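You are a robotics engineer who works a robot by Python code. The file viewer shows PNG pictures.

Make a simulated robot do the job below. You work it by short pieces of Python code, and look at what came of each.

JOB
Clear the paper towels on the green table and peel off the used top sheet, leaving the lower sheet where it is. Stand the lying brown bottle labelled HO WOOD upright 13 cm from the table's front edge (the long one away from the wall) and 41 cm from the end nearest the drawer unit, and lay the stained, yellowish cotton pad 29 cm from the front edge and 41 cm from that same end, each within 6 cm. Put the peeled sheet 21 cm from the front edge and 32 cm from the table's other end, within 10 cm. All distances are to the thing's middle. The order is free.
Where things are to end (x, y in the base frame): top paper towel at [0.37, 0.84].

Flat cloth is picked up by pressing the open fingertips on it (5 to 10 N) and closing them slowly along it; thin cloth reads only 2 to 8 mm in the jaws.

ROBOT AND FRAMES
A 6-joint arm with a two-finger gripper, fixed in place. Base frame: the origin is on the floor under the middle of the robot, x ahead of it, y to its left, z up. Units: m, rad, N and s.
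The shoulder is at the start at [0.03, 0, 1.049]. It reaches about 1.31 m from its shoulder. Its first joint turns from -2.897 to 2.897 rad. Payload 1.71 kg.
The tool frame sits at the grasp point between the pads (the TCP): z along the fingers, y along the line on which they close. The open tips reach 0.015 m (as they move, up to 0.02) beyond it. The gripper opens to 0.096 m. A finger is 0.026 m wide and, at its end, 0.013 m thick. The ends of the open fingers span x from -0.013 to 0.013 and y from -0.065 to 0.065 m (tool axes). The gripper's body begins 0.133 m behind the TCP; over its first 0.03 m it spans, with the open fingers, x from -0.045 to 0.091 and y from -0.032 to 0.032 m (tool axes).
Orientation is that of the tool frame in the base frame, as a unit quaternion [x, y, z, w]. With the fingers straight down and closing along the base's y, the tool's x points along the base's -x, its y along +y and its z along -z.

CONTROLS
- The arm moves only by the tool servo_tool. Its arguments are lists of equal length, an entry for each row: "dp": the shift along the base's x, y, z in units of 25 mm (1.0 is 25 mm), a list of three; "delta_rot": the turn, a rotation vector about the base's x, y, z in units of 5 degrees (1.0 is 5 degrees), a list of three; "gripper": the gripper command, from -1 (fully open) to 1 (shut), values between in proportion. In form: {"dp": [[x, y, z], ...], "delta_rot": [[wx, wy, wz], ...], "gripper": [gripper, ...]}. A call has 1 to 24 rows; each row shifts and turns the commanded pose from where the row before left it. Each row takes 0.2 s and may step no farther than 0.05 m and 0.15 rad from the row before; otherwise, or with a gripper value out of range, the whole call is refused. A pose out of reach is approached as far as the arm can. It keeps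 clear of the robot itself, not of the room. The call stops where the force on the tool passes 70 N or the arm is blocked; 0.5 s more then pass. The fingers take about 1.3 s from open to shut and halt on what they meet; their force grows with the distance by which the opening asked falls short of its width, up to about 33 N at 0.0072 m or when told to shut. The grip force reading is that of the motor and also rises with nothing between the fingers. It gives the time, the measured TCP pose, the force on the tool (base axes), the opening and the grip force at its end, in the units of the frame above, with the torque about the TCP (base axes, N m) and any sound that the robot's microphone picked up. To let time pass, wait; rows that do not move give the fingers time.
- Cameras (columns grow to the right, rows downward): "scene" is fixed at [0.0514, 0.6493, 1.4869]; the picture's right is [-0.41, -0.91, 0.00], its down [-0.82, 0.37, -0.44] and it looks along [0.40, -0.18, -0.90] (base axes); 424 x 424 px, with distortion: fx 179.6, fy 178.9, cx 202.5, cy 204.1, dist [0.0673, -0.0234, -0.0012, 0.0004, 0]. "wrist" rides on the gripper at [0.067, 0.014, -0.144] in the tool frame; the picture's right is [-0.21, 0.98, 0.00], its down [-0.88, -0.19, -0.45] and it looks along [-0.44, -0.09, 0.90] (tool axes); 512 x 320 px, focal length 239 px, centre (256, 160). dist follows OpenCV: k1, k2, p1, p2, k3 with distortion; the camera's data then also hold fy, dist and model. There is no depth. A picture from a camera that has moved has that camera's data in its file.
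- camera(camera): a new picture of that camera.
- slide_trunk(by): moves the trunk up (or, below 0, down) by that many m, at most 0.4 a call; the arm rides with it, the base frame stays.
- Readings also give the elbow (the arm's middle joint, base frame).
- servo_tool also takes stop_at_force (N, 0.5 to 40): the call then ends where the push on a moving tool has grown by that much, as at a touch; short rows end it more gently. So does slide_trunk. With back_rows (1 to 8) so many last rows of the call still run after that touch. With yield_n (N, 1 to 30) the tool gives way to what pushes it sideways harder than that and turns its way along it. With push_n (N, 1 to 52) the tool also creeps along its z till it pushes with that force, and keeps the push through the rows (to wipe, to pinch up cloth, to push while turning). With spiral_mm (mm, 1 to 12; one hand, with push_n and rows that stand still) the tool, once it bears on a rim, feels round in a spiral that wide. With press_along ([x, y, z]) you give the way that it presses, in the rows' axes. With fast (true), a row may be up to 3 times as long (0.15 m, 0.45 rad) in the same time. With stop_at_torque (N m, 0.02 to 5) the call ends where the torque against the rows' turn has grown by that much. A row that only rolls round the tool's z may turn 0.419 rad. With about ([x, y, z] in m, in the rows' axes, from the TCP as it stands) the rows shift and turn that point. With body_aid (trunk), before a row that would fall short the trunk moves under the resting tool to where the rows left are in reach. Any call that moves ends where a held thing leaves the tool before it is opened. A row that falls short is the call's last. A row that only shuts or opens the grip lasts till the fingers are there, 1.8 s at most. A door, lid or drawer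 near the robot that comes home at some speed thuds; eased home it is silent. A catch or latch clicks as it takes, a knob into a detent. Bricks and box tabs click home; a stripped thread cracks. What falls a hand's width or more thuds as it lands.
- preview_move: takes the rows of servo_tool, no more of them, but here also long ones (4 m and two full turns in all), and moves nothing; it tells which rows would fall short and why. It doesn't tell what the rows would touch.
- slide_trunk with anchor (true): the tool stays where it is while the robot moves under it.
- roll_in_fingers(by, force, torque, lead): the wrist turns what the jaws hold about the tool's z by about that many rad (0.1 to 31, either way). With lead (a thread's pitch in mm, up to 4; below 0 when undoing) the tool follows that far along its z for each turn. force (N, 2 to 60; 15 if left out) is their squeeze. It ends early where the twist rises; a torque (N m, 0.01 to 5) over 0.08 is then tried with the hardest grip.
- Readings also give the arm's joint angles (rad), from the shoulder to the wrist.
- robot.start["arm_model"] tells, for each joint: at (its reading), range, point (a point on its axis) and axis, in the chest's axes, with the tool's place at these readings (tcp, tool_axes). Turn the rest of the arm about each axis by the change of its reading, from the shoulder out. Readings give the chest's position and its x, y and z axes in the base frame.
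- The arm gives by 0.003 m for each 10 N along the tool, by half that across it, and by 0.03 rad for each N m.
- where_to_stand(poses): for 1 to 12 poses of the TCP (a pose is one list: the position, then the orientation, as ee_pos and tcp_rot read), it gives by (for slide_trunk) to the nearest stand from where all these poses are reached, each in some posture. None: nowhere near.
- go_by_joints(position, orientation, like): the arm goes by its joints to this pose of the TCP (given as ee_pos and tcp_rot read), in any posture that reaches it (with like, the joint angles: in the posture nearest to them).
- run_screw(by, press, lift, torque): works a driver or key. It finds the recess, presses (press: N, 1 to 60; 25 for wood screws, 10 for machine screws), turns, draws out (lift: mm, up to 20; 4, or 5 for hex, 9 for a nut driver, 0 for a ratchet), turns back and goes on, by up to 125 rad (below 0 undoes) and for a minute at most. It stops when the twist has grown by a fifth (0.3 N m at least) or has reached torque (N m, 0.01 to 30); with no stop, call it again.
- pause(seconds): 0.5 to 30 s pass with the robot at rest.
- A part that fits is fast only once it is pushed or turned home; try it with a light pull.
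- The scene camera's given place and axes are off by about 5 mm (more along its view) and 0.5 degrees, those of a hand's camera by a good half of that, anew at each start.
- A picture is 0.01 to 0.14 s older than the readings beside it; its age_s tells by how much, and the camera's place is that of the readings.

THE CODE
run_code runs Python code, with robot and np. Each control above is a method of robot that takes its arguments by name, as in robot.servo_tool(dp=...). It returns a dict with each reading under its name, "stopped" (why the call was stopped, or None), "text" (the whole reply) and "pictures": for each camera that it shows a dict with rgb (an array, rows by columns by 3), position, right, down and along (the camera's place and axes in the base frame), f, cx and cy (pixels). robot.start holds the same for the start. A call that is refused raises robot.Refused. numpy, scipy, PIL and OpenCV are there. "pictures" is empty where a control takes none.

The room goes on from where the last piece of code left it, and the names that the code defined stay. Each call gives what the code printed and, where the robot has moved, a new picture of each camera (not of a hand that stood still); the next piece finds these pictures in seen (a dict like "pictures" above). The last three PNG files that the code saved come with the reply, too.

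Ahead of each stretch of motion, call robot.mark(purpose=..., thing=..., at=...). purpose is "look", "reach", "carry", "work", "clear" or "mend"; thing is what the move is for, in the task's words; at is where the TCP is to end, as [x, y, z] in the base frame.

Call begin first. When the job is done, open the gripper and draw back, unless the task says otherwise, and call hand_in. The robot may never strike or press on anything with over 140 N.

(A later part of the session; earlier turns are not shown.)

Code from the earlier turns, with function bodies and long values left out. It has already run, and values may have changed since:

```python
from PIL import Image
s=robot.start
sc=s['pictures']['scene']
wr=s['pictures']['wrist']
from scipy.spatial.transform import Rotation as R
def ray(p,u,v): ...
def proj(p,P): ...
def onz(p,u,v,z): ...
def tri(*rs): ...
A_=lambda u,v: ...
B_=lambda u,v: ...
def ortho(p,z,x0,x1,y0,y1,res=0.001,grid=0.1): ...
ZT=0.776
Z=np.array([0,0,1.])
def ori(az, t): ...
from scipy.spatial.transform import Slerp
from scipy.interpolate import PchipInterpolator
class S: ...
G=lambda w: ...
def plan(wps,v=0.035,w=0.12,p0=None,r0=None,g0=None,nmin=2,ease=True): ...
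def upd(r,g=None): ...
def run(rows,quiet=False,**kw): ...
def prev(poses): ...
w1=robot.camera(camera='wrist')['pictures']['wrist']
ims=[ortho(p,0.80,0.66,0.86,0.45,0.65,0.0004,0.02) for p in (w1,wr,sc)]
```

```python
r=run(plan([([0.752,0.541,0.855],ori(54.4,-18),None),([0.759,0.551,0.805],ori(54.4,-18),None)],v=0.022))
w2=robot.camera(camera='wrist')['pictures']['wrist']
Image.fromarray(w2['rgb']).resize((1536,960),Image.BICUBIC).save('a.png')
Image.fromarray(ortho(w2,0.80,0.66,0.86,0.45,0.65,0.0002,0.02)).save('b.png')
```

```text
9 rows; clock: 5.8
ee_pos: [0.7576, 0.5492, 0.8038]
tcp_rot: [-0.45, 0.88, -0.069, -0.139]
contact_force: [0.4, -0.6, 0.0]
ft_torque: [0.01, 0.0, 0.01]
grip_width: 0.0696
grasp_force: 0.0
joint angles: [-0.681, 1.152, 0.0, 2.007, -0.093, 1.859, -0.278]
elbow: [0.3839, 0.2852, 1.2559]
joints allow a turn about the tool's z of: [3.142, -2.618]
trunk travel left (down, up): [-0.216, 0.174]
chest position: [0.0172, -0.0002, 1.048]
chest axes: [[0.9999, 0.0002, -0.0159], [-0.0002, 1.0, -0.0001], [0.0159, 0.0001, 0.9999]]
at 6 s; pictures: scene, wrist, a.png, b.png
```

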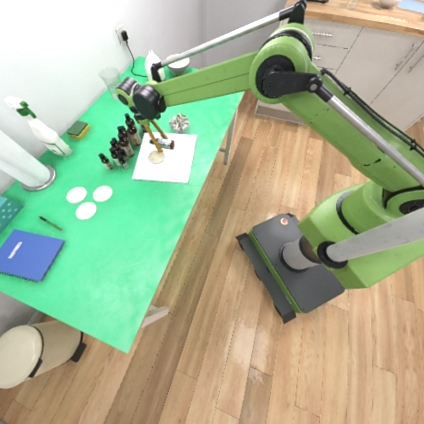

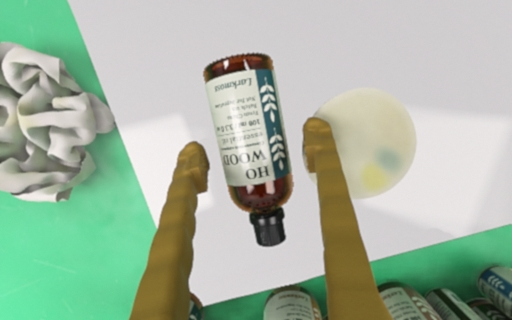

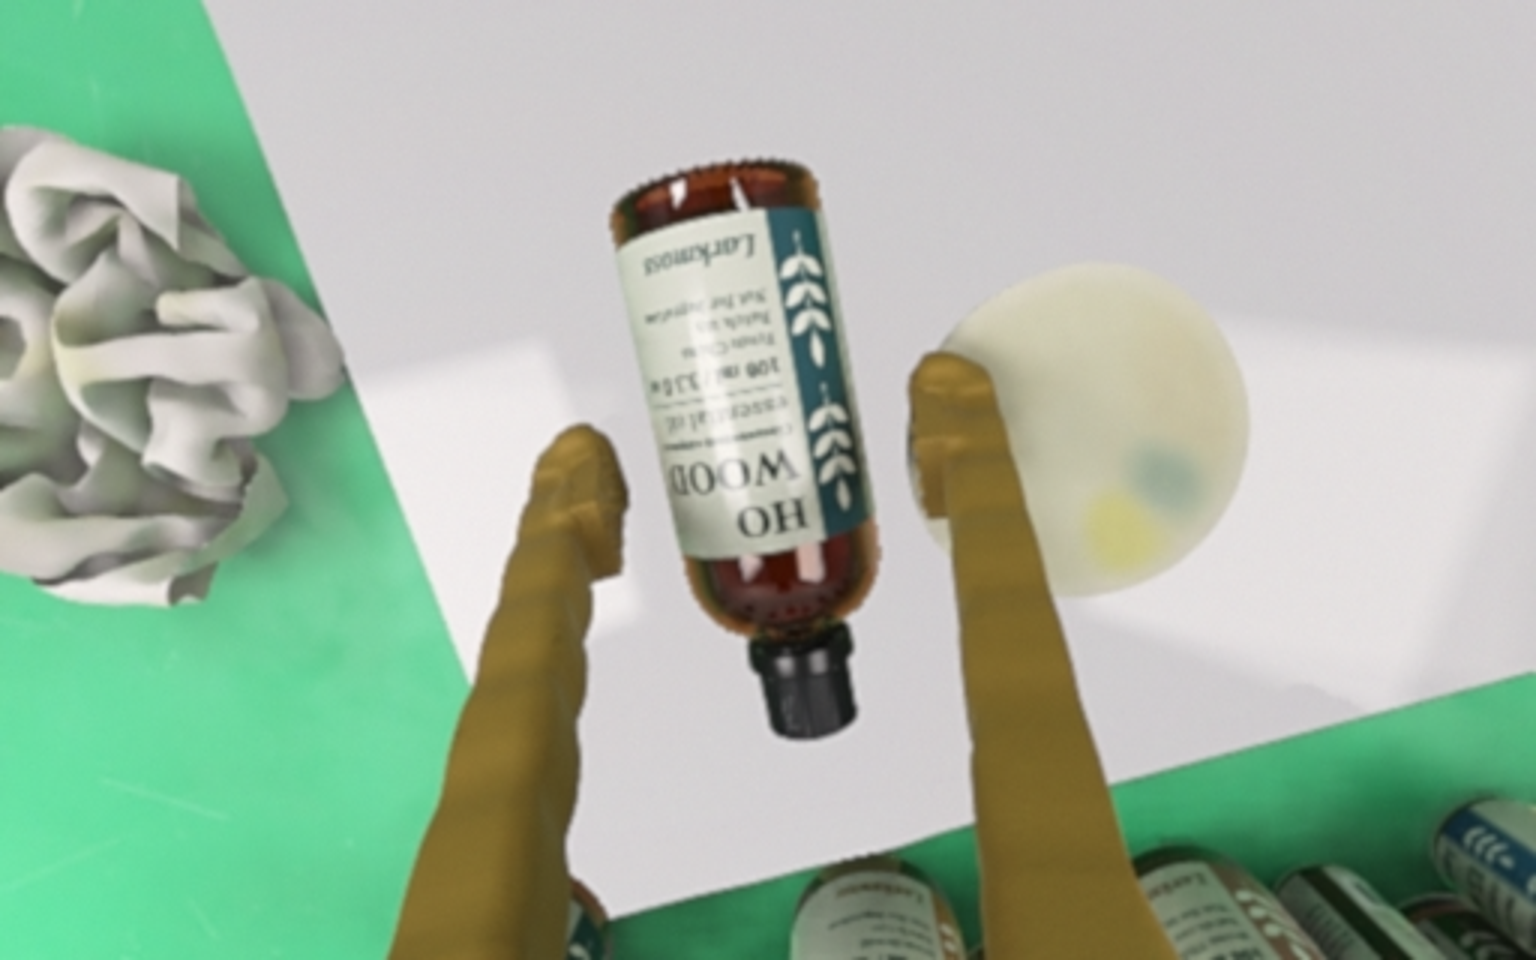

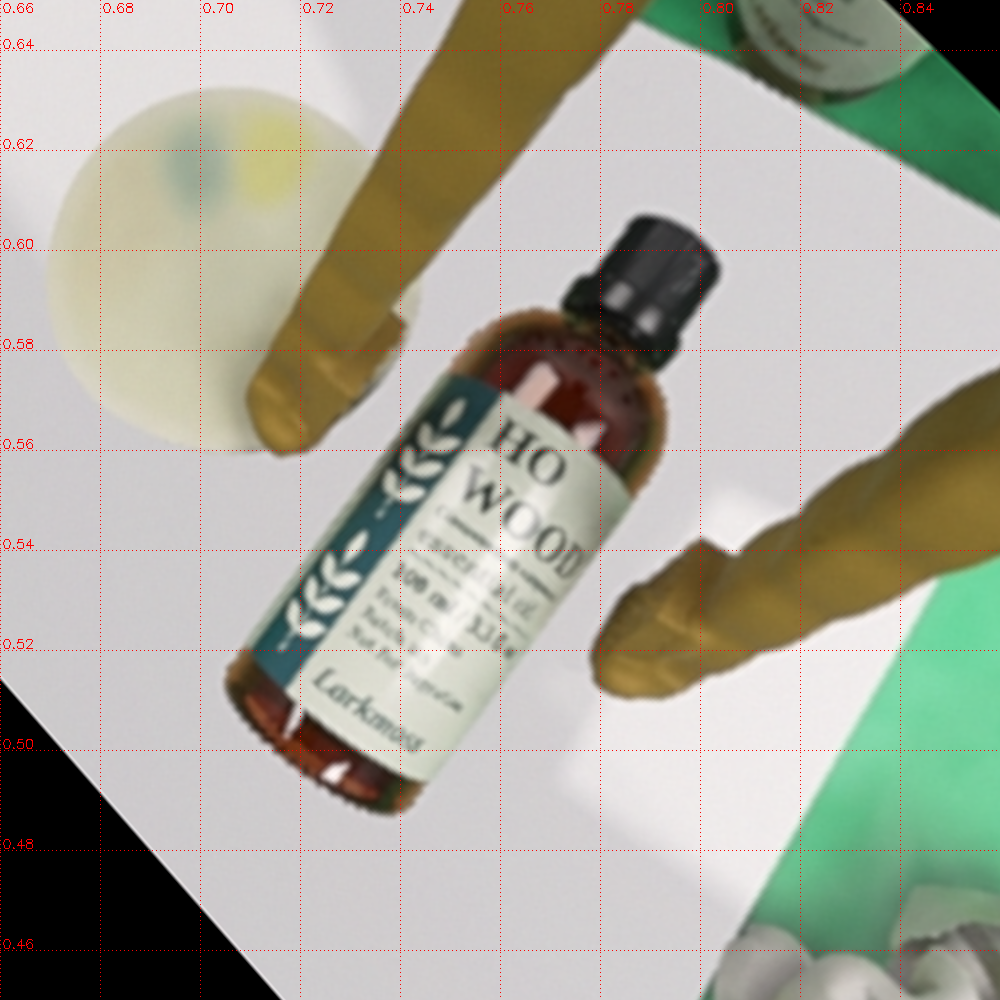

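```python
def hold(gs,**kw):
    n=len(gs);return run(dict(dp=[[0,0,0]]*n,delta_rot=[[0,0,0]]*n,gripper=list(gs)),**kw)
r=hold([G(0.056),G(0.046),G(0.036),G(0.034)])
Rg=S.r;Pg=S.p.copy()
assert 0.038<r['grip_width']<0.05
zt=Rg.apply([0,0,1]);yt=Rg.apply([0,1,0]);print(zt,yt,np.degrees(np.arccos(-zt[2])))
tg=np.degrees(np.arccos(-zt[2]))
wg=robot.camera(camera='wrist')['pictures']['wrist']
robot.mark(purpose="carry",thing="brown bottle labelled HO WOOD",at=[0.861,0.239,0.837])
r=run(plan([([0.755,0.543,0.86],ori(54,-14),None),([0.765,0.45,0.92],ori(50,15),None),([0.80,0.31,0.915],ori(44,50),None),([0.861,0.239,0.86],ori(40,90-tg),None)],v=0.03,w=0.11))
w3=robot.camera(camera='wrist')['pictures']['wrist'];s3=robot.camera(camera='scene')['pictures']['scene']
Image.fromarray(np.vstack([wg['rgb'],w3['rgb']])).resize((1024,1280),Image.BICUBIC).save('a.png')
Image.fromarray(s3['rgb'][50:190,130:290]).resize((1280,1120),Image.BICUBIC).save('b.png')
```

```text
4 rows; clock: 7.9
ee_pos: [0.7591, 0.5502, 0.805]
tcp_rot: [-0.45, 0.879, -0.073, -0.138]
contact_force: [0.4, -0.4, 0.1]
mean force: [0.05, 0.1, 0.34]
ft_torque: [-0.01, 0.07, 0.01]
grip_width: 0.0435
grasp_force: 31.4
joint angles: [-0.681, 1.152, 0.0, 2.005, -0.098, 1.861, -0.276]
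elbow: [0.3842, 0.2898, 1.2527]
joints allow a turn about the tool's z of: [3.142, -2.618]
trunk travel left (down, up): [-0.216, 0.174]
chest position: [0.0172, -0.0003, 1.048]
chest axes: [[0.9999, 0.0001, -0.0159], [-0.0001, 1.0, -0.0001], [0.0159, 0.0001, 0.9999]]
[-0.177  -0.2527 -0.9512] [-0.8116  0.5841 -0.0041] 17.967750685854647
18 rows; clock: 12.1
ee_pos: [0.8596, 0.2383, 0.8596]
tcp_rot: [-0.28, 0.759, 0.201, 0.552]
contact_force: [0.0, 0.3, -1.7]
ft_torque: [-0.02, -0.03, 0.03]
grip_width: 0.0435
grasp_force: 32.1
joint angles: [-0.133, 0.848, 0.0, 2.78, 1.042, 0.634, -1.147]
elbow: [0.4009, 0.0515, 1.3772]
joints allow a turn about the tool's z of: [4.014, -1.745]
trunk travel left (down, up): [-0.216, 0.174]
chest position: [0.0172, -0.0003, 1.048]
chest axes: [[0.9999, 0.0001, -0.0159], [-0.0001, 1.0, -0.0001], [0.0159, 0.0001, 0.9999]]
at 12 s; pictures: scene, wrist, a.png, b.png
```

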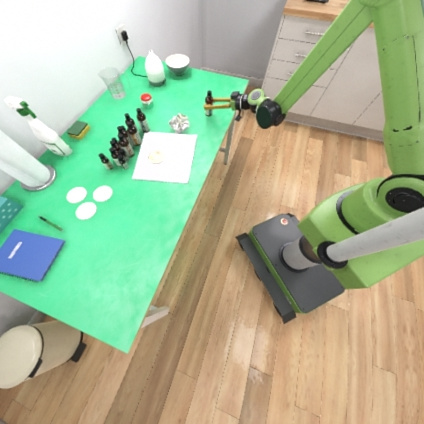

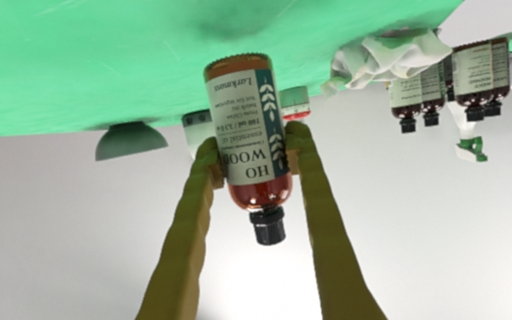

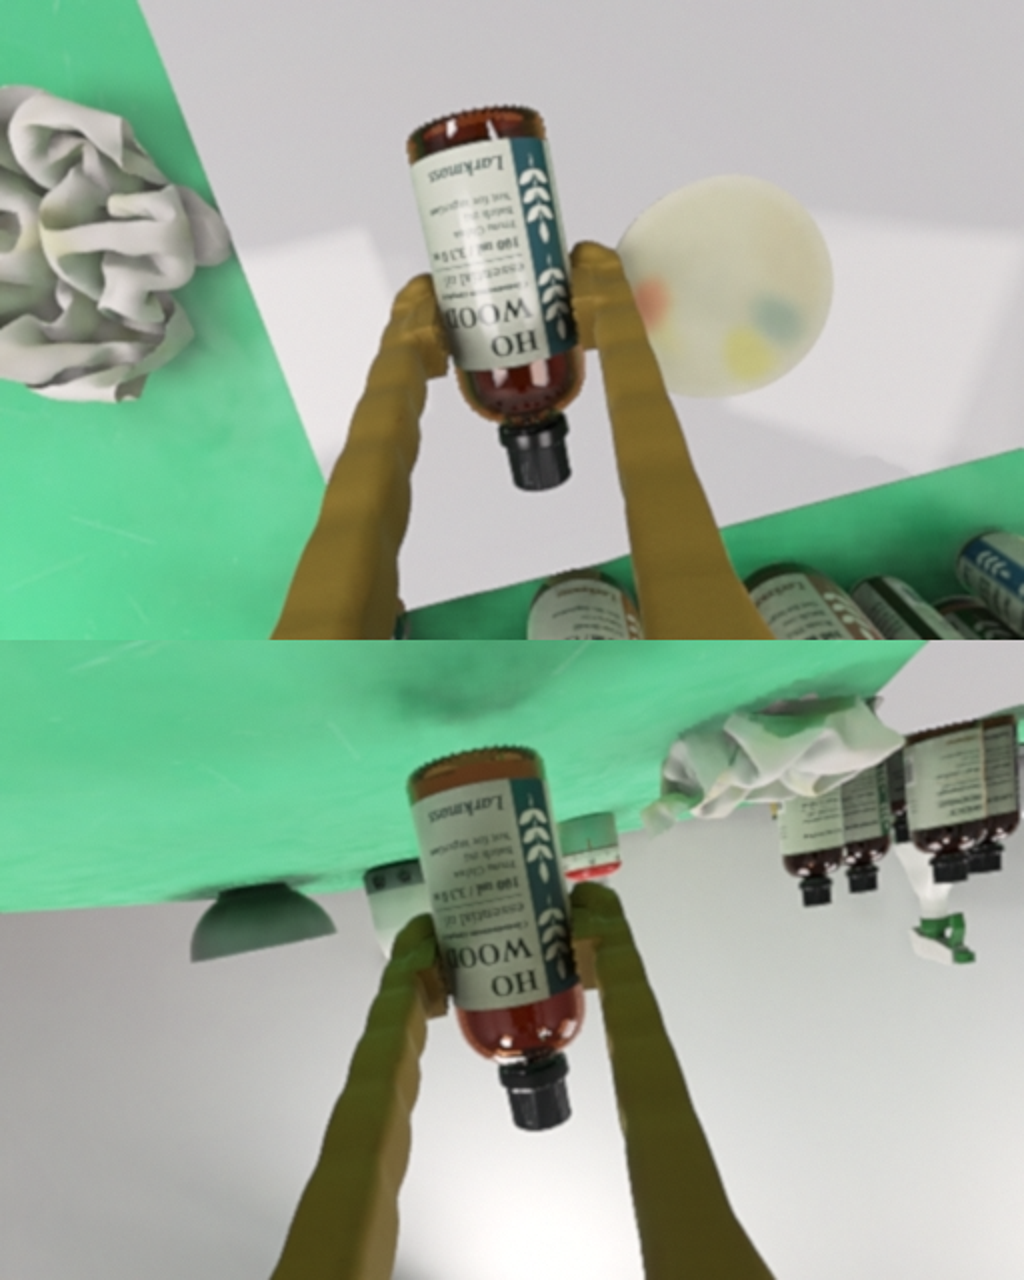

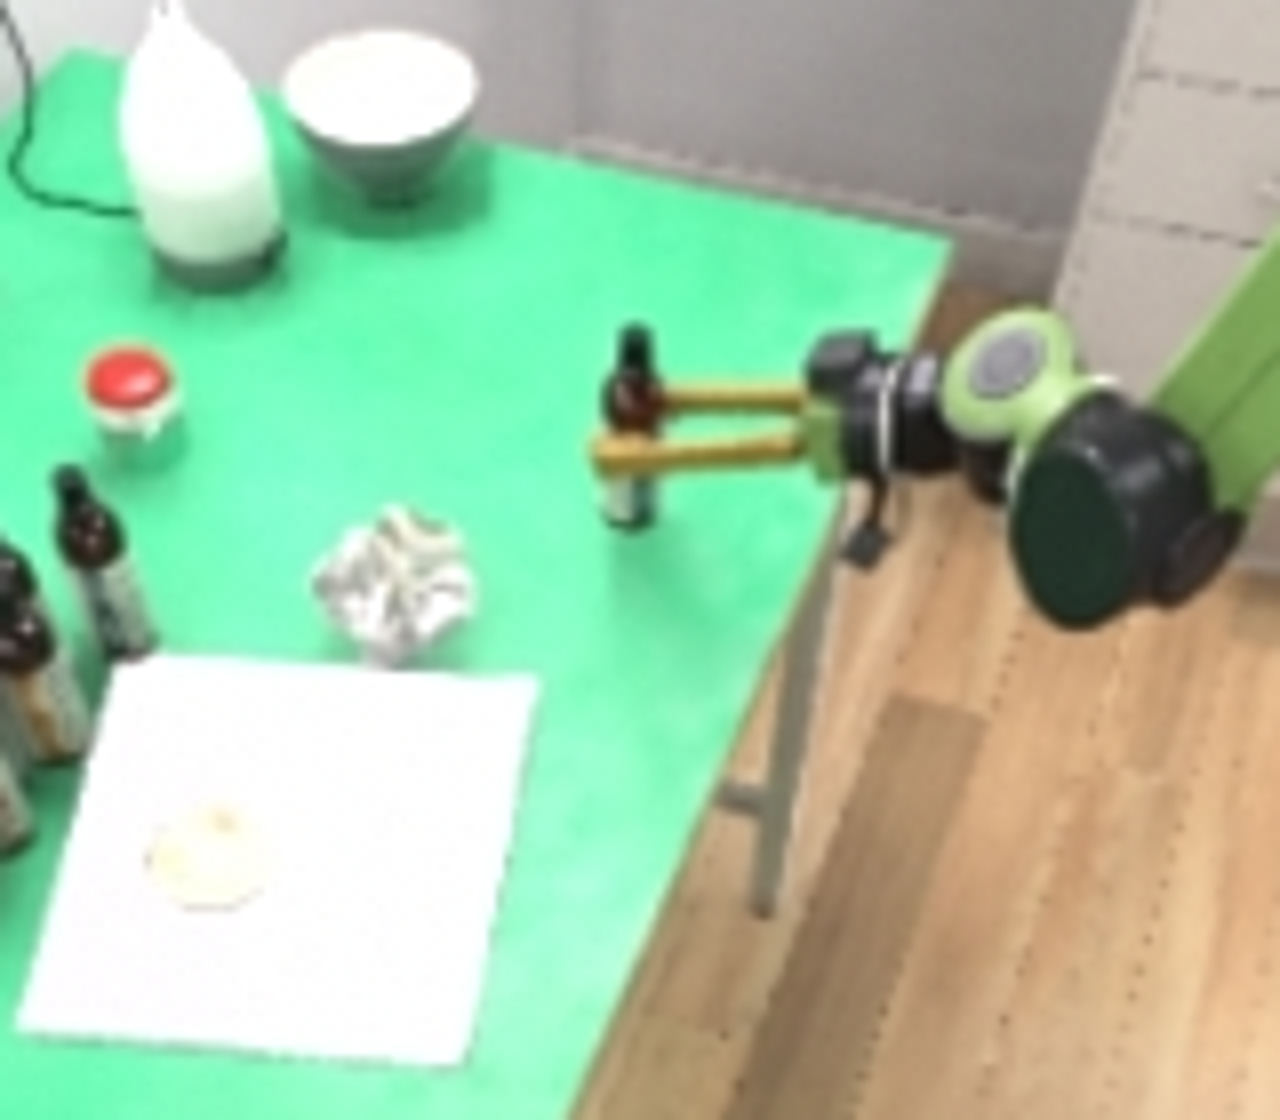

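```python
C1=onz(s3,952/8-.5+130,241/8-.5+50,0.778);C0=onz(sc,*A_(384,1059),0.778);print(C0,C1,np.linalg.norm(C1-C0))
e=(C1-C0)/np.linalg.norm(C1-C0);nn=np.cross(Z,e)
tab=lambda P:dict(front=round(float((np.r_[P[:2],0]-C0)@nn),3),drawer_end=round(float((C1-np.r_[P[:2],0])@e),3),other_end=round(float((np.r_[P[:2],0]-C0)@e),3))
print(tab(S.p),tab([0.37,0.84]))
a0=np.array([np.cos(np.radians(54.3)),np.sin(np.radians(54.3)),0]);print('bottle axis',(S.r*Rg.inv()).apply(a0))
def line(d,n,g=None,**kw):
    return run(dict(dp=[(np.array(d)/n/0.025).tolist()]*n,delta_rot=[[0,0,0]]*n,gripper=[S.g if g is None else g]*n),**kw)
st=[0.005,0.005,0.004,0.003]+[0.0015]*12
r=run(dict(dp=[[0,0,-x/0.025] for x in st],delta_rot=[[0,0,0]]*len(st),gripper=[S.g]*len(st)),stop_at_force=3)
print('bottle axis',(S.r*Rg.inv()).apply(a0))
```

```text
[0.003  0.9219 0.778 ] [ 1.0601 -0.1303  0.778 ] 1.491507863821816
{'front': 0.12, 'drawer_end': 0.402, 'other_end': 1.089} {'front': 0.201, 'drawer_end': 1.174, 'other_end': 0.318}
bottle axis [-0.0022  0.0043  1.    ]
16 rows; clock: 14.1
ee_pos: [0.8593, 0.2391, 0.8399]
tcp_rot: [-0.281, 0.759, 0.2, 0.552]
contact_force: [1.1, -0.3, 1.5]
ft_torque: [0.0, -0.05, -0.04]
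grip_width: 0.0435
grasp_force: 31.4
joint angles: [-0.133, 0.888, 0.0, 2.808, 1.044, 0.632, -1.148]
elbow: [0.4142, 0.052, 1.3661]
joints allow a turn about the tool's z of: [4.014, -1.745]
trunk travel left (down, up): [-0.216, 0.174]
chest position: [0.017, -0.0004, 1.048]
chest axes: [[0.9999, 0.0, -0.0158], [0.0, 1.0, 0.0], [0.0158, 0.0, 0.9999]]
stopped in row 8: the force on the tool changed by as much as was asked; the commanded pose now lies on the row's line, as far along as the tool got
bottle axis [-0.0032  0.007   1.    ]
at 14 s; pictures: scene, wrist
```

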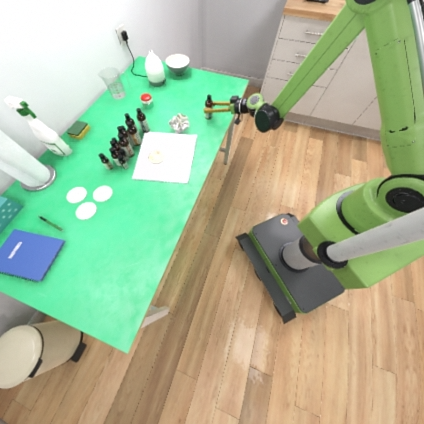

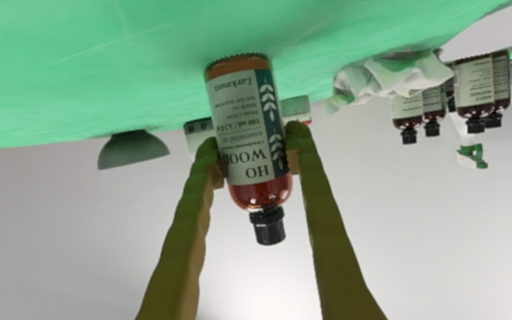

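```python
def circ(P):
    P=np.array(P)[:,:2];A=np.c_[2*P,np.ones(len(P))];x=np.linalg.lstsq(A,(P**2).sum(1),rcond=None)[0]
    return x[:2],2*np.sqrt(x[2]+x[:2]@x[:2])
for z in [0.78,0.783,0.786]:
    print(z,circ([onz(w2,*A_(*q),z) for q in [(1100,262),(1250,425),(1075,596),(1200,308),(1205,540),(975,312),(909,450)]]),
      circ([onz(w1,*A_(*q),z) for q in [(873,540),(950,621),(1067,520),(1040,462),(900,470),(895,597)]]),
      circ([onz(wr,*A_(*q),z) for q in [(1430,380),(1470,423),(1535,281),(1460,312),(1520,410)]]))
Image.fromarray(wr['rgb'][80:160,440:512]).resize((72*12,80*12),Image.BICUBIC).save('a.png')
Image.fromarray(wg['rgb'][70:215,290:435]).resize((145*8,145*8),Image.BICUBIC).save('b.png')
print(prev([([0.80,0.19,0.87],ori(40,68)),([0.72,0.30,0.92],ori(40,45)),([0.70,0.59,0.85],ori(40,0))]))
```

```text
0.78 (array([0.7022, 0.6024]), np.float64(0.08223123976115768)) (array([0.7031, 0.601 ]), np.float64(0.08300908975892214)) (array([0.7021, 0.6014]), np.float64(0.08211053949724798))
0.783 (array([0.7028, 0.6014]), np.float64(0.0808720457155247)) (array([0.7029, 0.5997]), np.float64(0.08215037503727642)) (array([0.7006, 0.5985]), np.float64(0.08148342234224326))
0.786 (array([0.7033, 0.6004]), np.float64(0.07951285166989279)) (array([0.7026, 0.5983]), np.float64(0.08129166031561978)) (array([0.6991, 0.5956]), np.float64(0.08085630518722414))
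every row is in reach
at 14 s; pictures: scene, wrist, a.png, b.png
```

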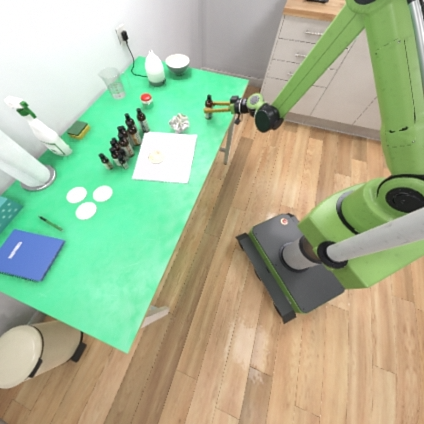

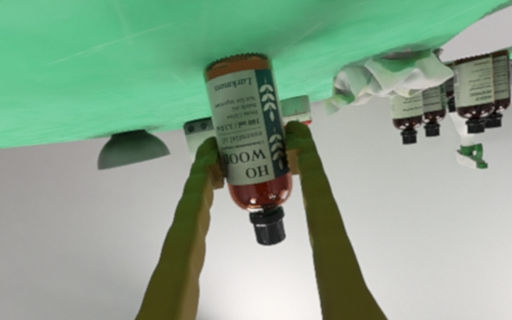

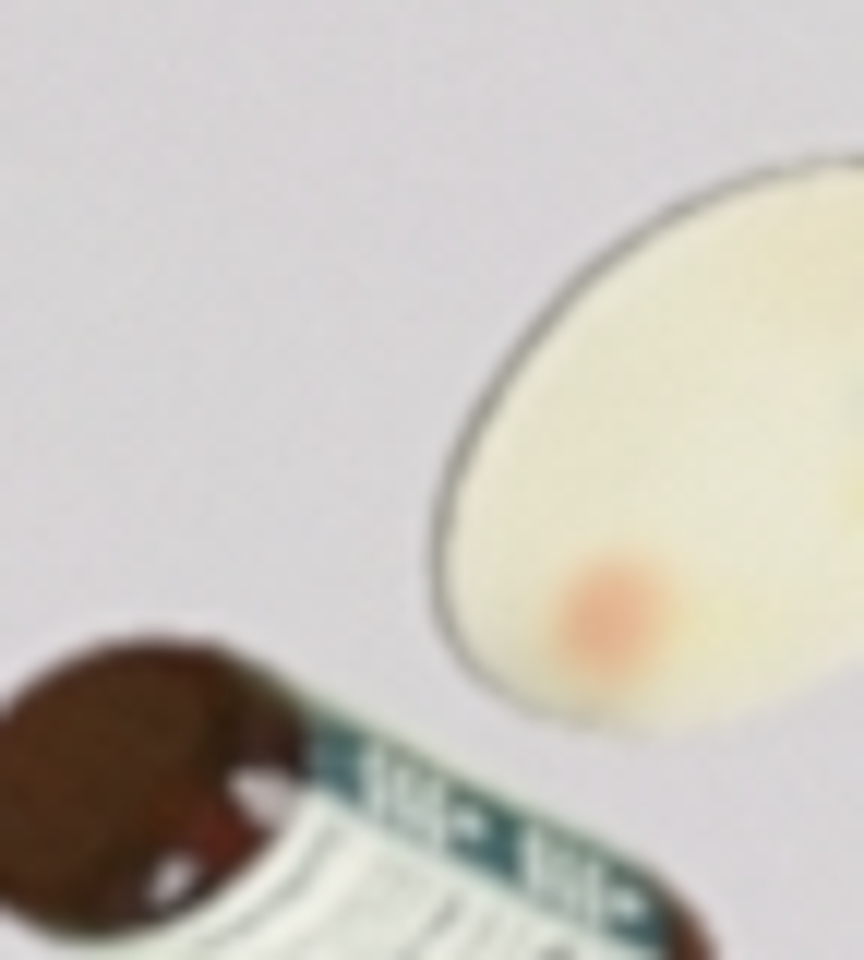

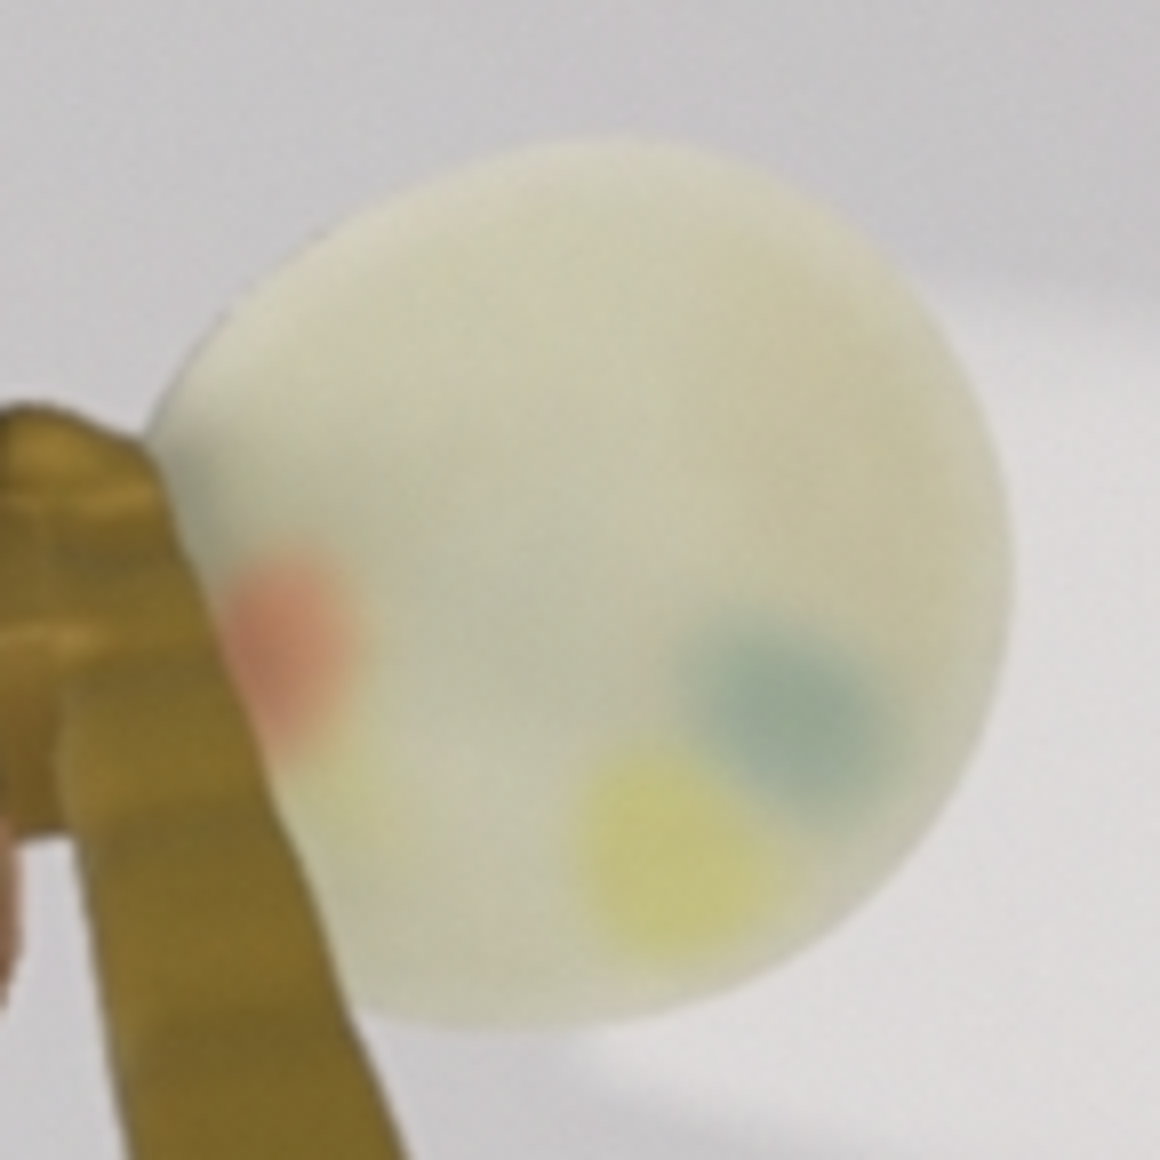

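```python
def cat(*rs): return {k:sum((list(x[k]) for x in rs),[]) for k in rs[0]}
def still(gs): return dict(dp=[[0,0,0]]*len(gs),delta_rot=[[0,0,0]]*len(gs),gripper=list(gs))
robot.mark(purpose="clear",thing="brown bottle labelled HO WOOD",at=[0.795,0.187,0.87])
r=run(cat(still([G(0.044),G(0.056),G(0.072)]),plan([([0.795,0.187,0.87],ori(40,68),G(0.072))],g0=G(0.072),v=0.025)))
w4=robot.camera(camera='wrist')['pictures']['wrist']
robot.mark(purpose="reach",thing="stained, yellowish cotton pad",at=[0.7025,0.6015,0.80])
r=run(plan([([0.715,0.31,0.915],ori(40,42),None),([0.695,0.52,0.885],ori(40,8),None),([0.7025,0.6015,0.83],ori(40,0),None)],v=0.04,w=0.13))
w5=robot.camera(camera='wrist')['pictures']['wrist']
Image.fromarray(w4['rgb']).resize((1536,960),Image.BICUBIC).save('a.png')
Image.fromarray(w5['rgb']).resize((1536,960),Image.BICUBIC).save('b.png')
```

```text
9 rows; clock: 16.8
ee_pos: [0.7954, 0.1884, 0.8694]
tcp_rot: [-0.281, 0.78, 0.194, 0.524]
contact_force: [-0.1, 0.3, -0.4]
ft_torque: [0.02, 0.01, 0.02]
grip_width: 0.0716
grasp_force: 0.1
joint angles: [-0.063, 0.749, 0.0, 2.847, 0.99, 0.723, -1.115]
elbow: [0.3697, 0.0243, 1.4162]
joints allow a turn about the tool's z of: [4.014, -1.92]
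trunk travel left (down, up): [-0.216, 0.174]
chest position: [0.0171, -0.0004, 1.0479]
chest axes: [[0.9999, 0.0, -0.0158], [0.0, 1.0, 0.0001], [0.0158, -0.0001, 0.9999]]
14 rows; clock: 20.1
ee_pos: [0.7033, 0.6011, 0.8293]
tcp_rot: [-0.343, 0.939, -0.002, 0.002]
contact_force: [-0.2, 0.4, 0.0]
ft_torque: [0.0, -0.01, 0.0]
grip_width: 0.0716
grasp_force: 0.0
joint angles: [-0.744, 0.937, 0.0, 2.149, -0.016, 1.557, 0.044]
elbow: [0.3256, 0.2722, 1.3421]
joints allow a turn about the tool's z of: [2.967, -2.967]
trunk travel left (down, up): [-0.216, 0.174]
chest position: [0.0171, -0.0003, 1.048]
chest axes: [[0.9999, 0.0, -0.0159], [0.0, 1.0, -0.0001], [0.0159, 0.0001, 0.9999]]
at 20 s; pictures: scene, wrist, a.png, b.png
```

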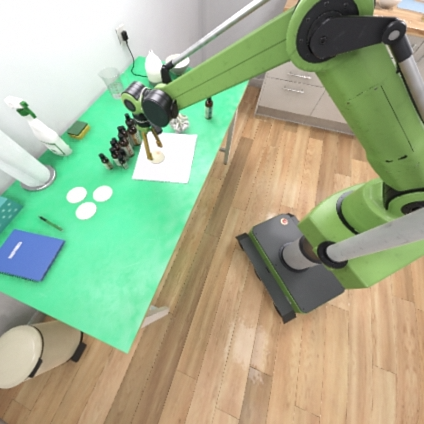

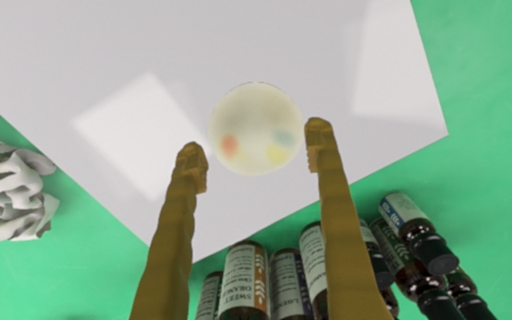

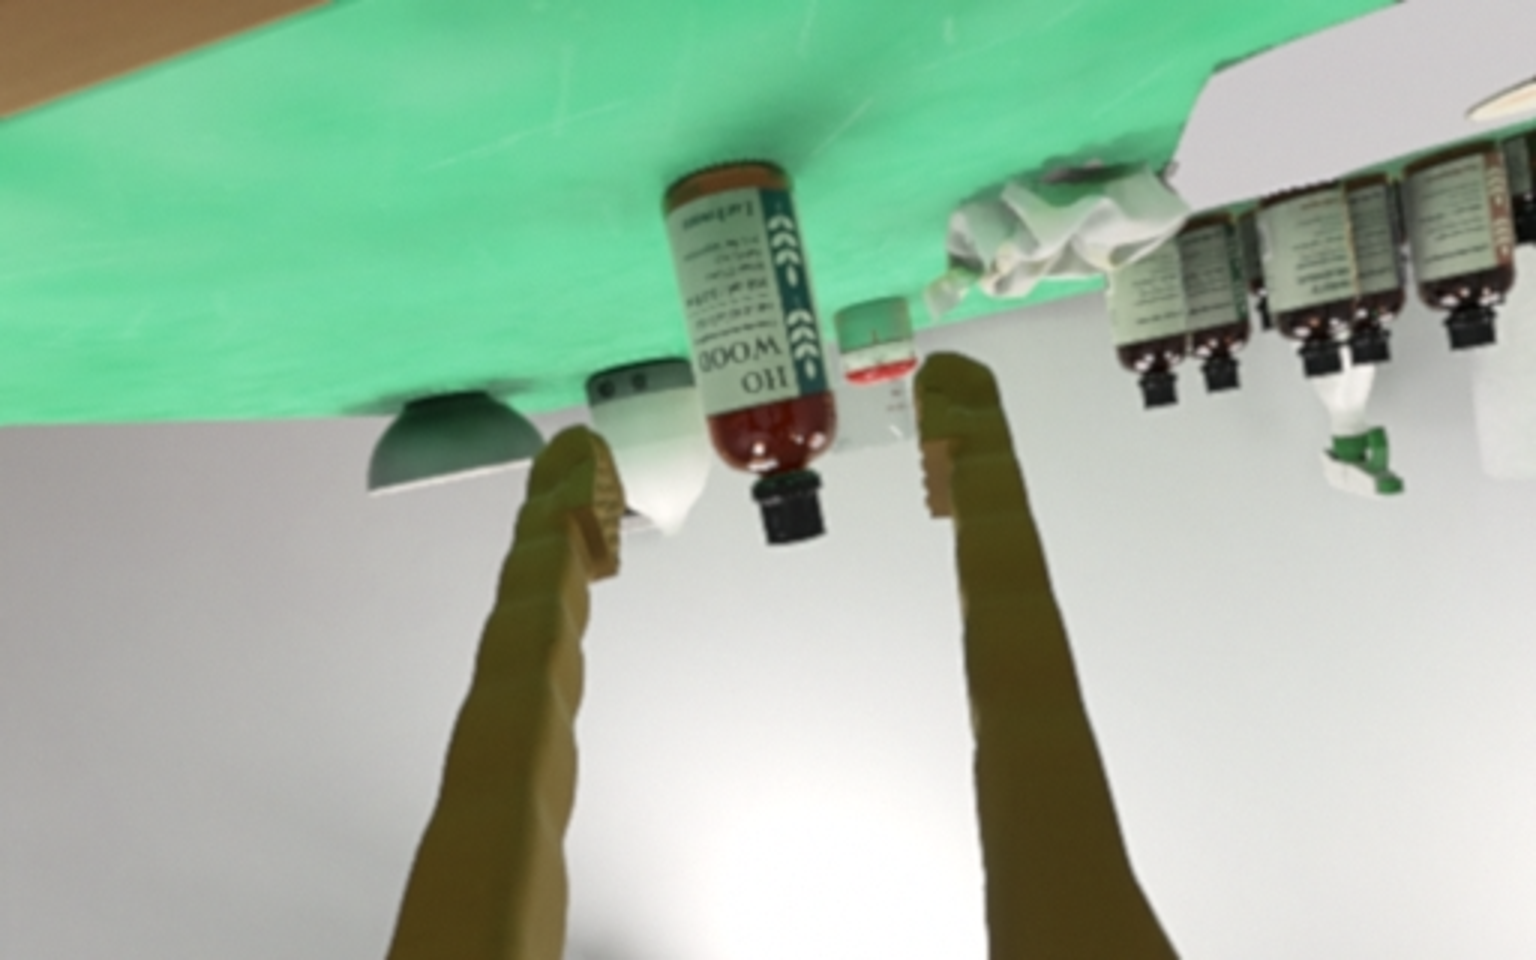

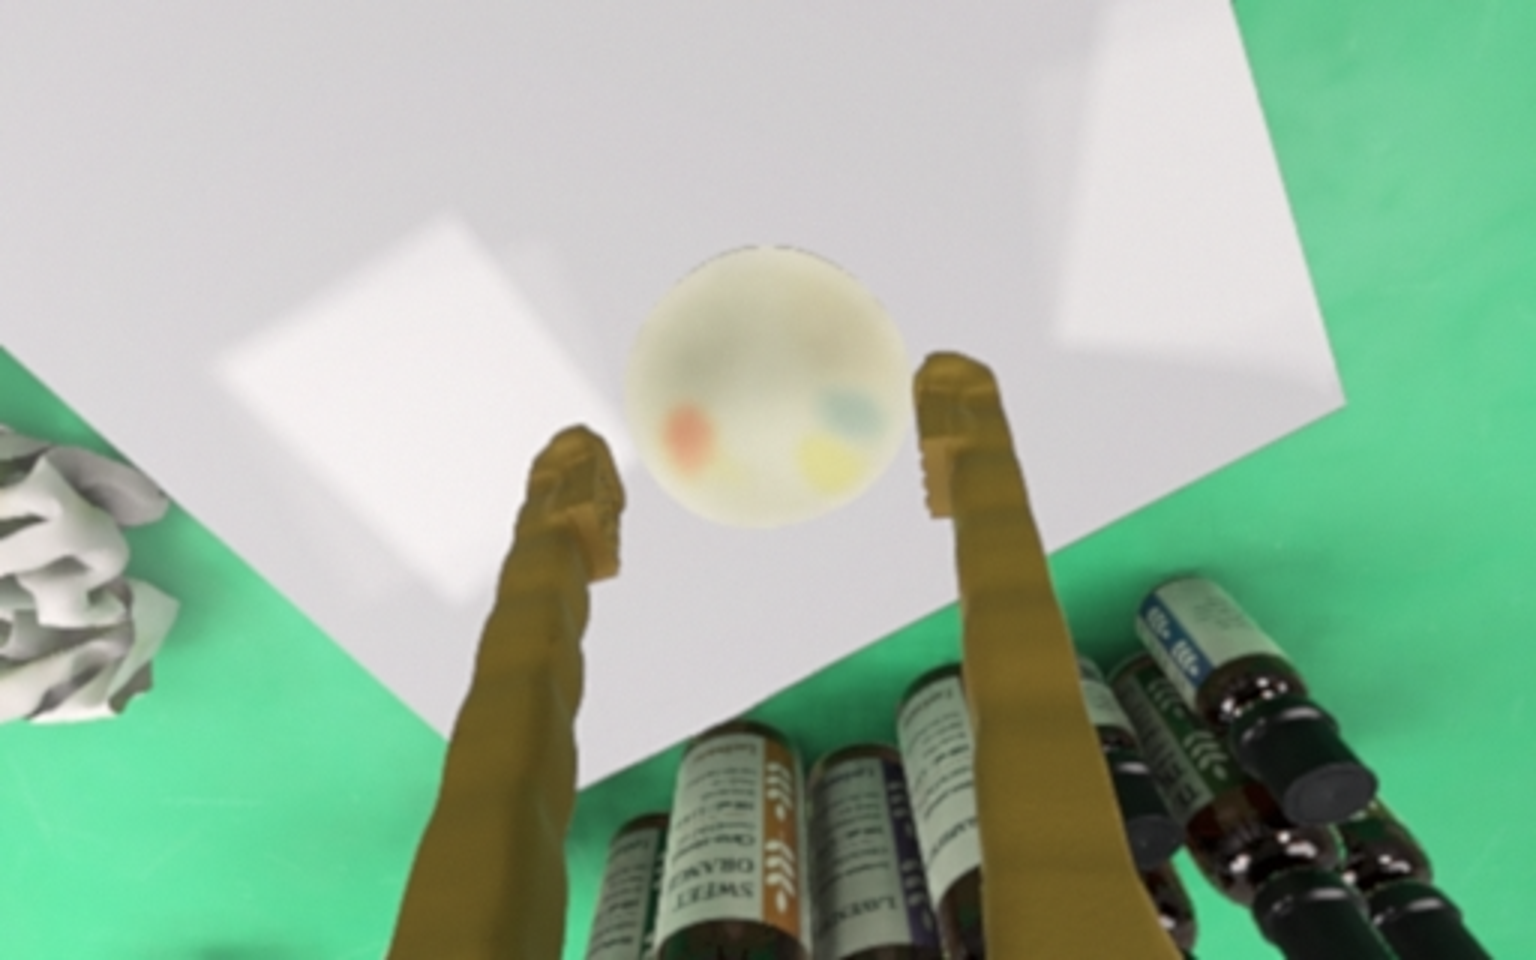

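```python
Image.fromarray(w4['rgb'][0:70,380:512]).resize((132*11,70*11),Image.BICUBIC).rotate(180).save('a.png')
Image.fromarray(w5['rgb'][60:220,160:350]).resize((190*7,160*7),Image.BICUBIC).save('b.png')
Image.fromarray(ortho(w5,0.781,0.5,0.95,0.35,0.8,0.0004,0.05)).save('c.png')
print(w4['position'])
print(tri(ray(w5,*A_(688,435)),ray(w1,*A_(908,545)),ray(wr,*A_(1470,396))))
print(tri(ray(w5,*A_(851,414)),ray(w2,*A_(1167,478))),tri(ray(w5,*A_(829,463)),ray(w2,*A_(1123,532))))
print(tri(ray(w5,*A_(1347,404)),ray(w1,*A_(1323,637))))
print(tri(ray(w4,*A_(1213,72)),ray(w1,*A_(424,205))))
```

```text
[0.6645 0.0961 0.8614]
(array([0.7248, 0.587 , 0.7799]), [0.00047436635270472376, 0.0006471265528919749, 0.0002757120869995734])
(array([0.6954, 0.6244, 0.7836]), [0.0005726354041932637, 0.0005726354041934649]) (array([0.7117, 0.6268, 0.7833]), [0.0005303331433122286, 0.0005303331433119859])
(array([0.6263, 0.7494, 0.7778]), [0.0012417137425170823, 0.0012417137425170981])
(array([0.7595, 0.3528, 0.7815]), [0.00024452490944103103, 0.0002445249094408673])
at 20 s; pictures: a.png, b.png, c.png
```

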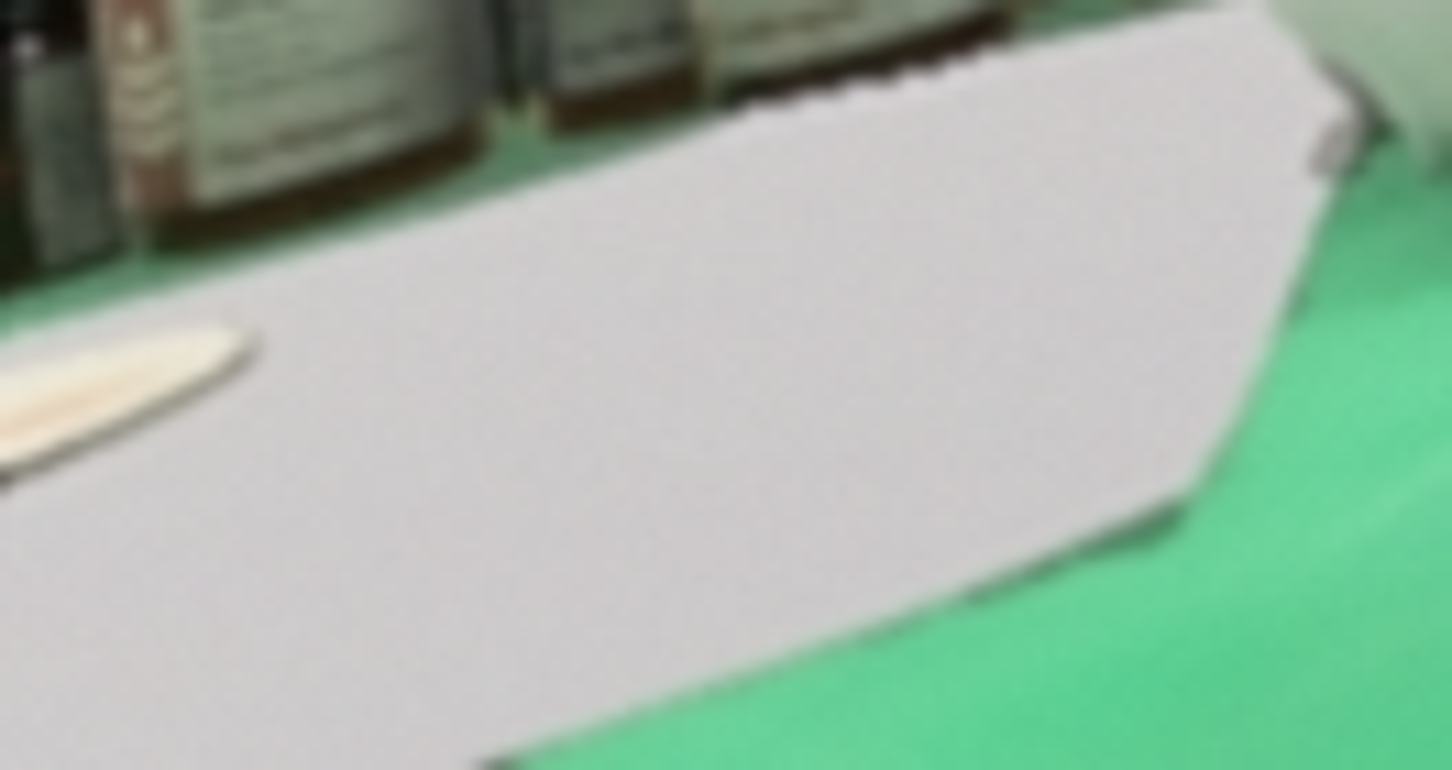

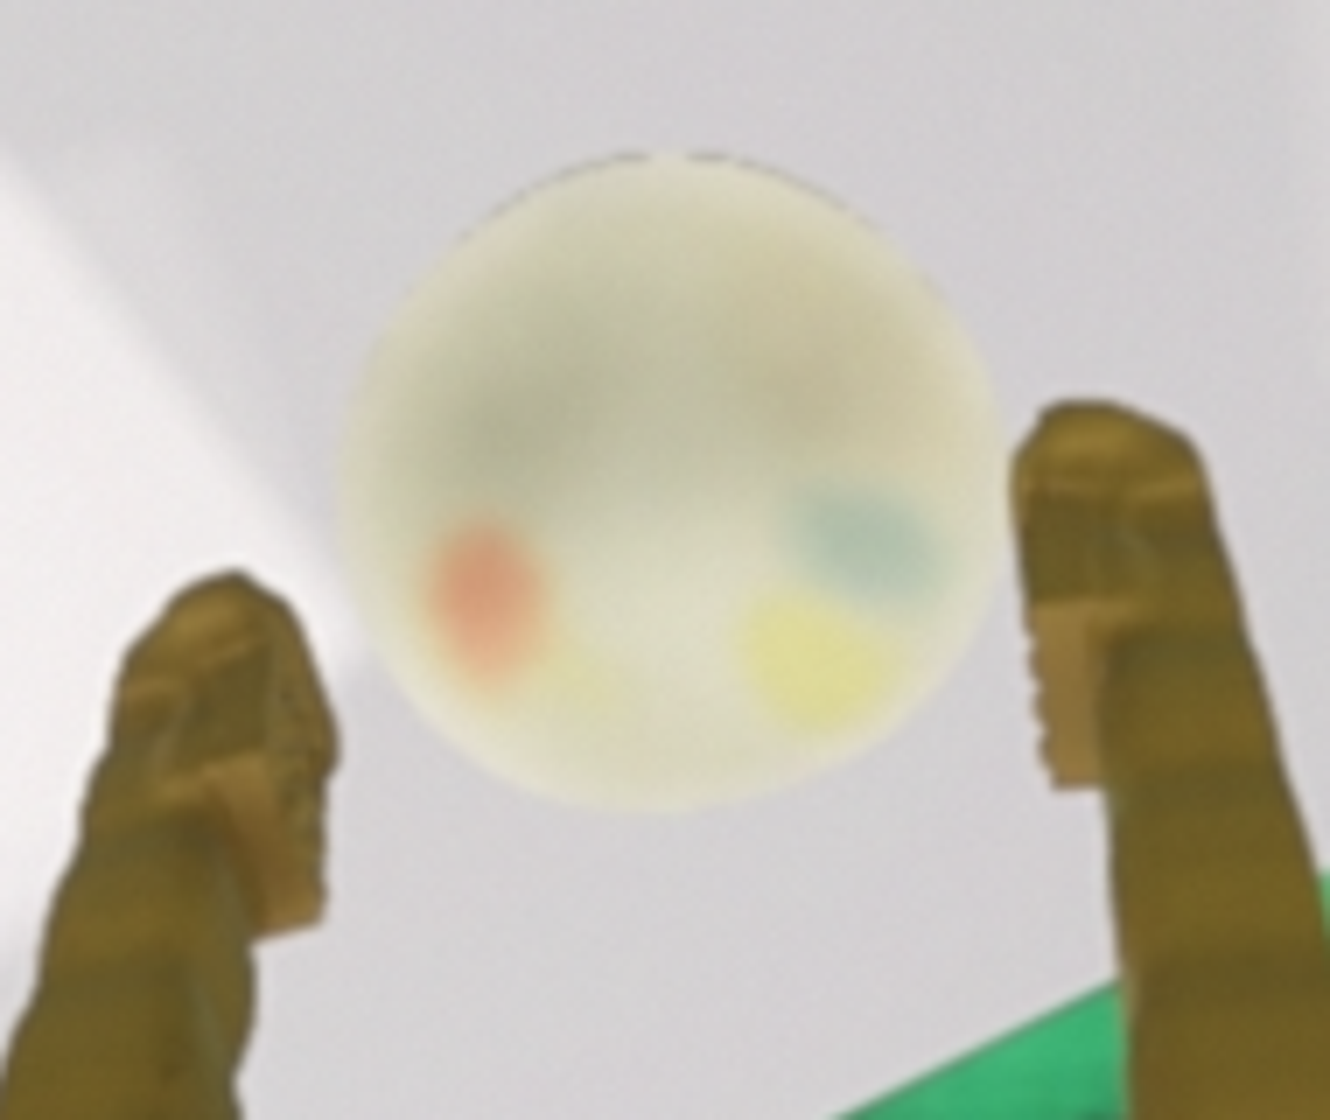

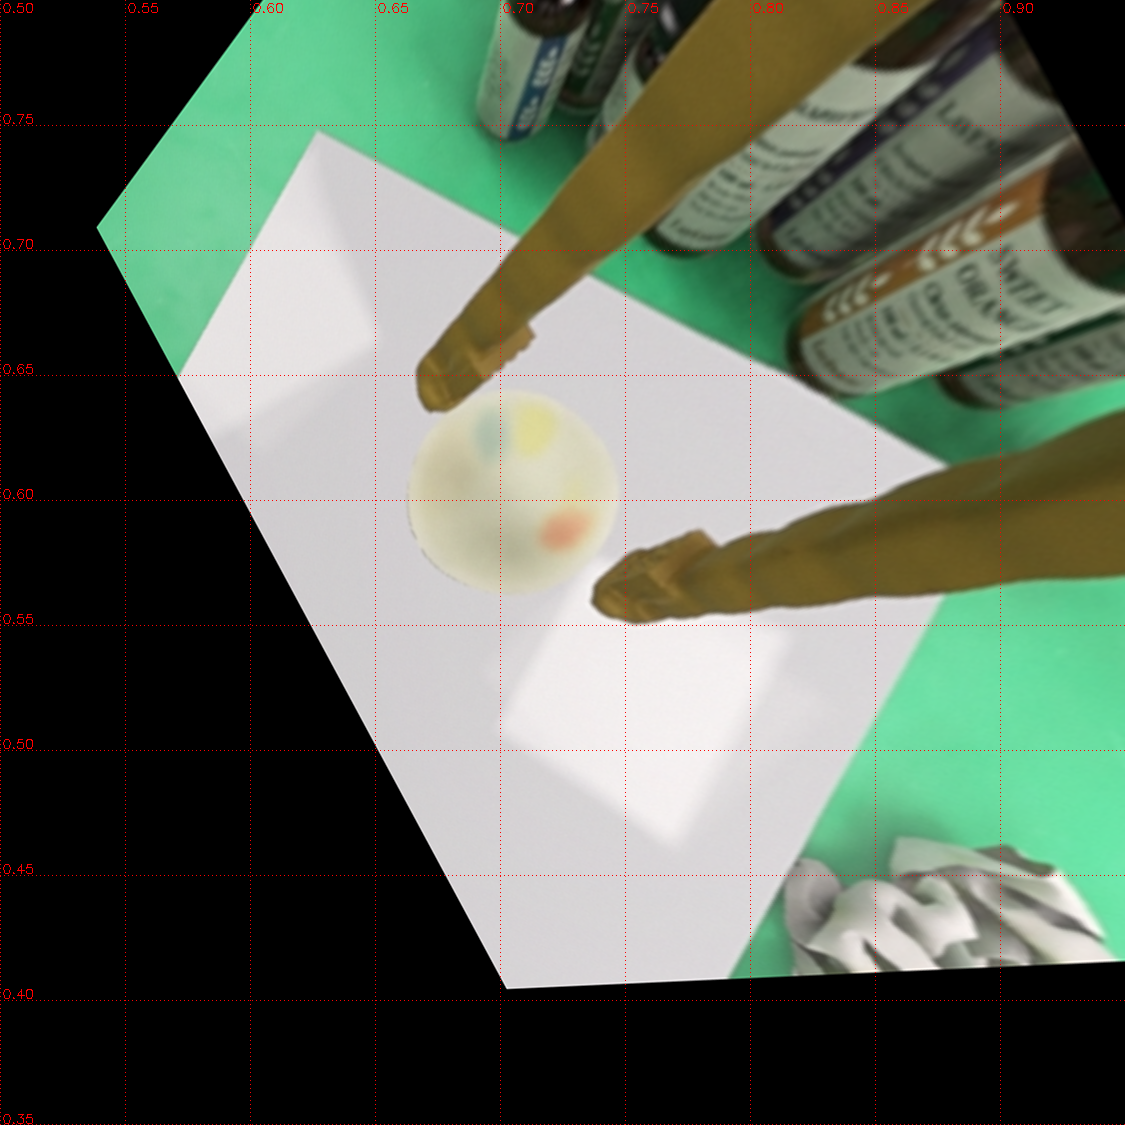

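```python
rows=plan([([0.7038,0.602,0.806],ori(40,0),G(0.092))],v=0.008,ease=False)
rows['gripper']=[G(0.092)]*len(rows['dp'])
rows=cat(rows,dict(dp=[[0,0,-0.001/0.025]]*16,delta_rot=[[0,0,0]]*16,gripper=[G(0.092)]*16))
r=run(rows,stop_at_force=2)
def wz(name='a.png',box=(140,60,380,230),k=6):
    w=robot.camera(camera='wrist')['pictures']['wrist']
    im=Image.fromarray(w['rgb']).crop(box);im.resize((im.width*k,im.height*k),Image.BICUBIC).save(name);return w
w6=wz()
```

```text
19 rows; clock: 23.9
ee_pos: [0.704, 0.6011, 0.7972]
tcp_rot: [-0.343, 0.939, 0.0, -0.001]
contact_force: [-0.6, -0.7, 1.2]
ft_torque: [0.02, -0.01, 0.02]
grip_width: 0.0914
grasp_force: 0.1
joint angles: [-0.74, 0.979, 0.0, 2.187, -0.007, 1.562, 0.038]
elbow: [0.337, 0.2771, 1.3262]
joints allow a turn about the tool's z of: [2.967, -2.967]
trunk travel left (down, up): [-0.216, 0.174]
chest position: [0.017, -0.0002, 1.0479]
chest axes: [[0.9999, 0.0, -0.0158], [0.0, 1.0, -0.0001], [0.0158, 0.0001, 0.9999]]
stopped in row 15: the force on the tool changed by as much as was asked; the commanded pose now lies on the row's line, as far along as the tool got
at 24 s; pictures: scene, wrist, a.png
```

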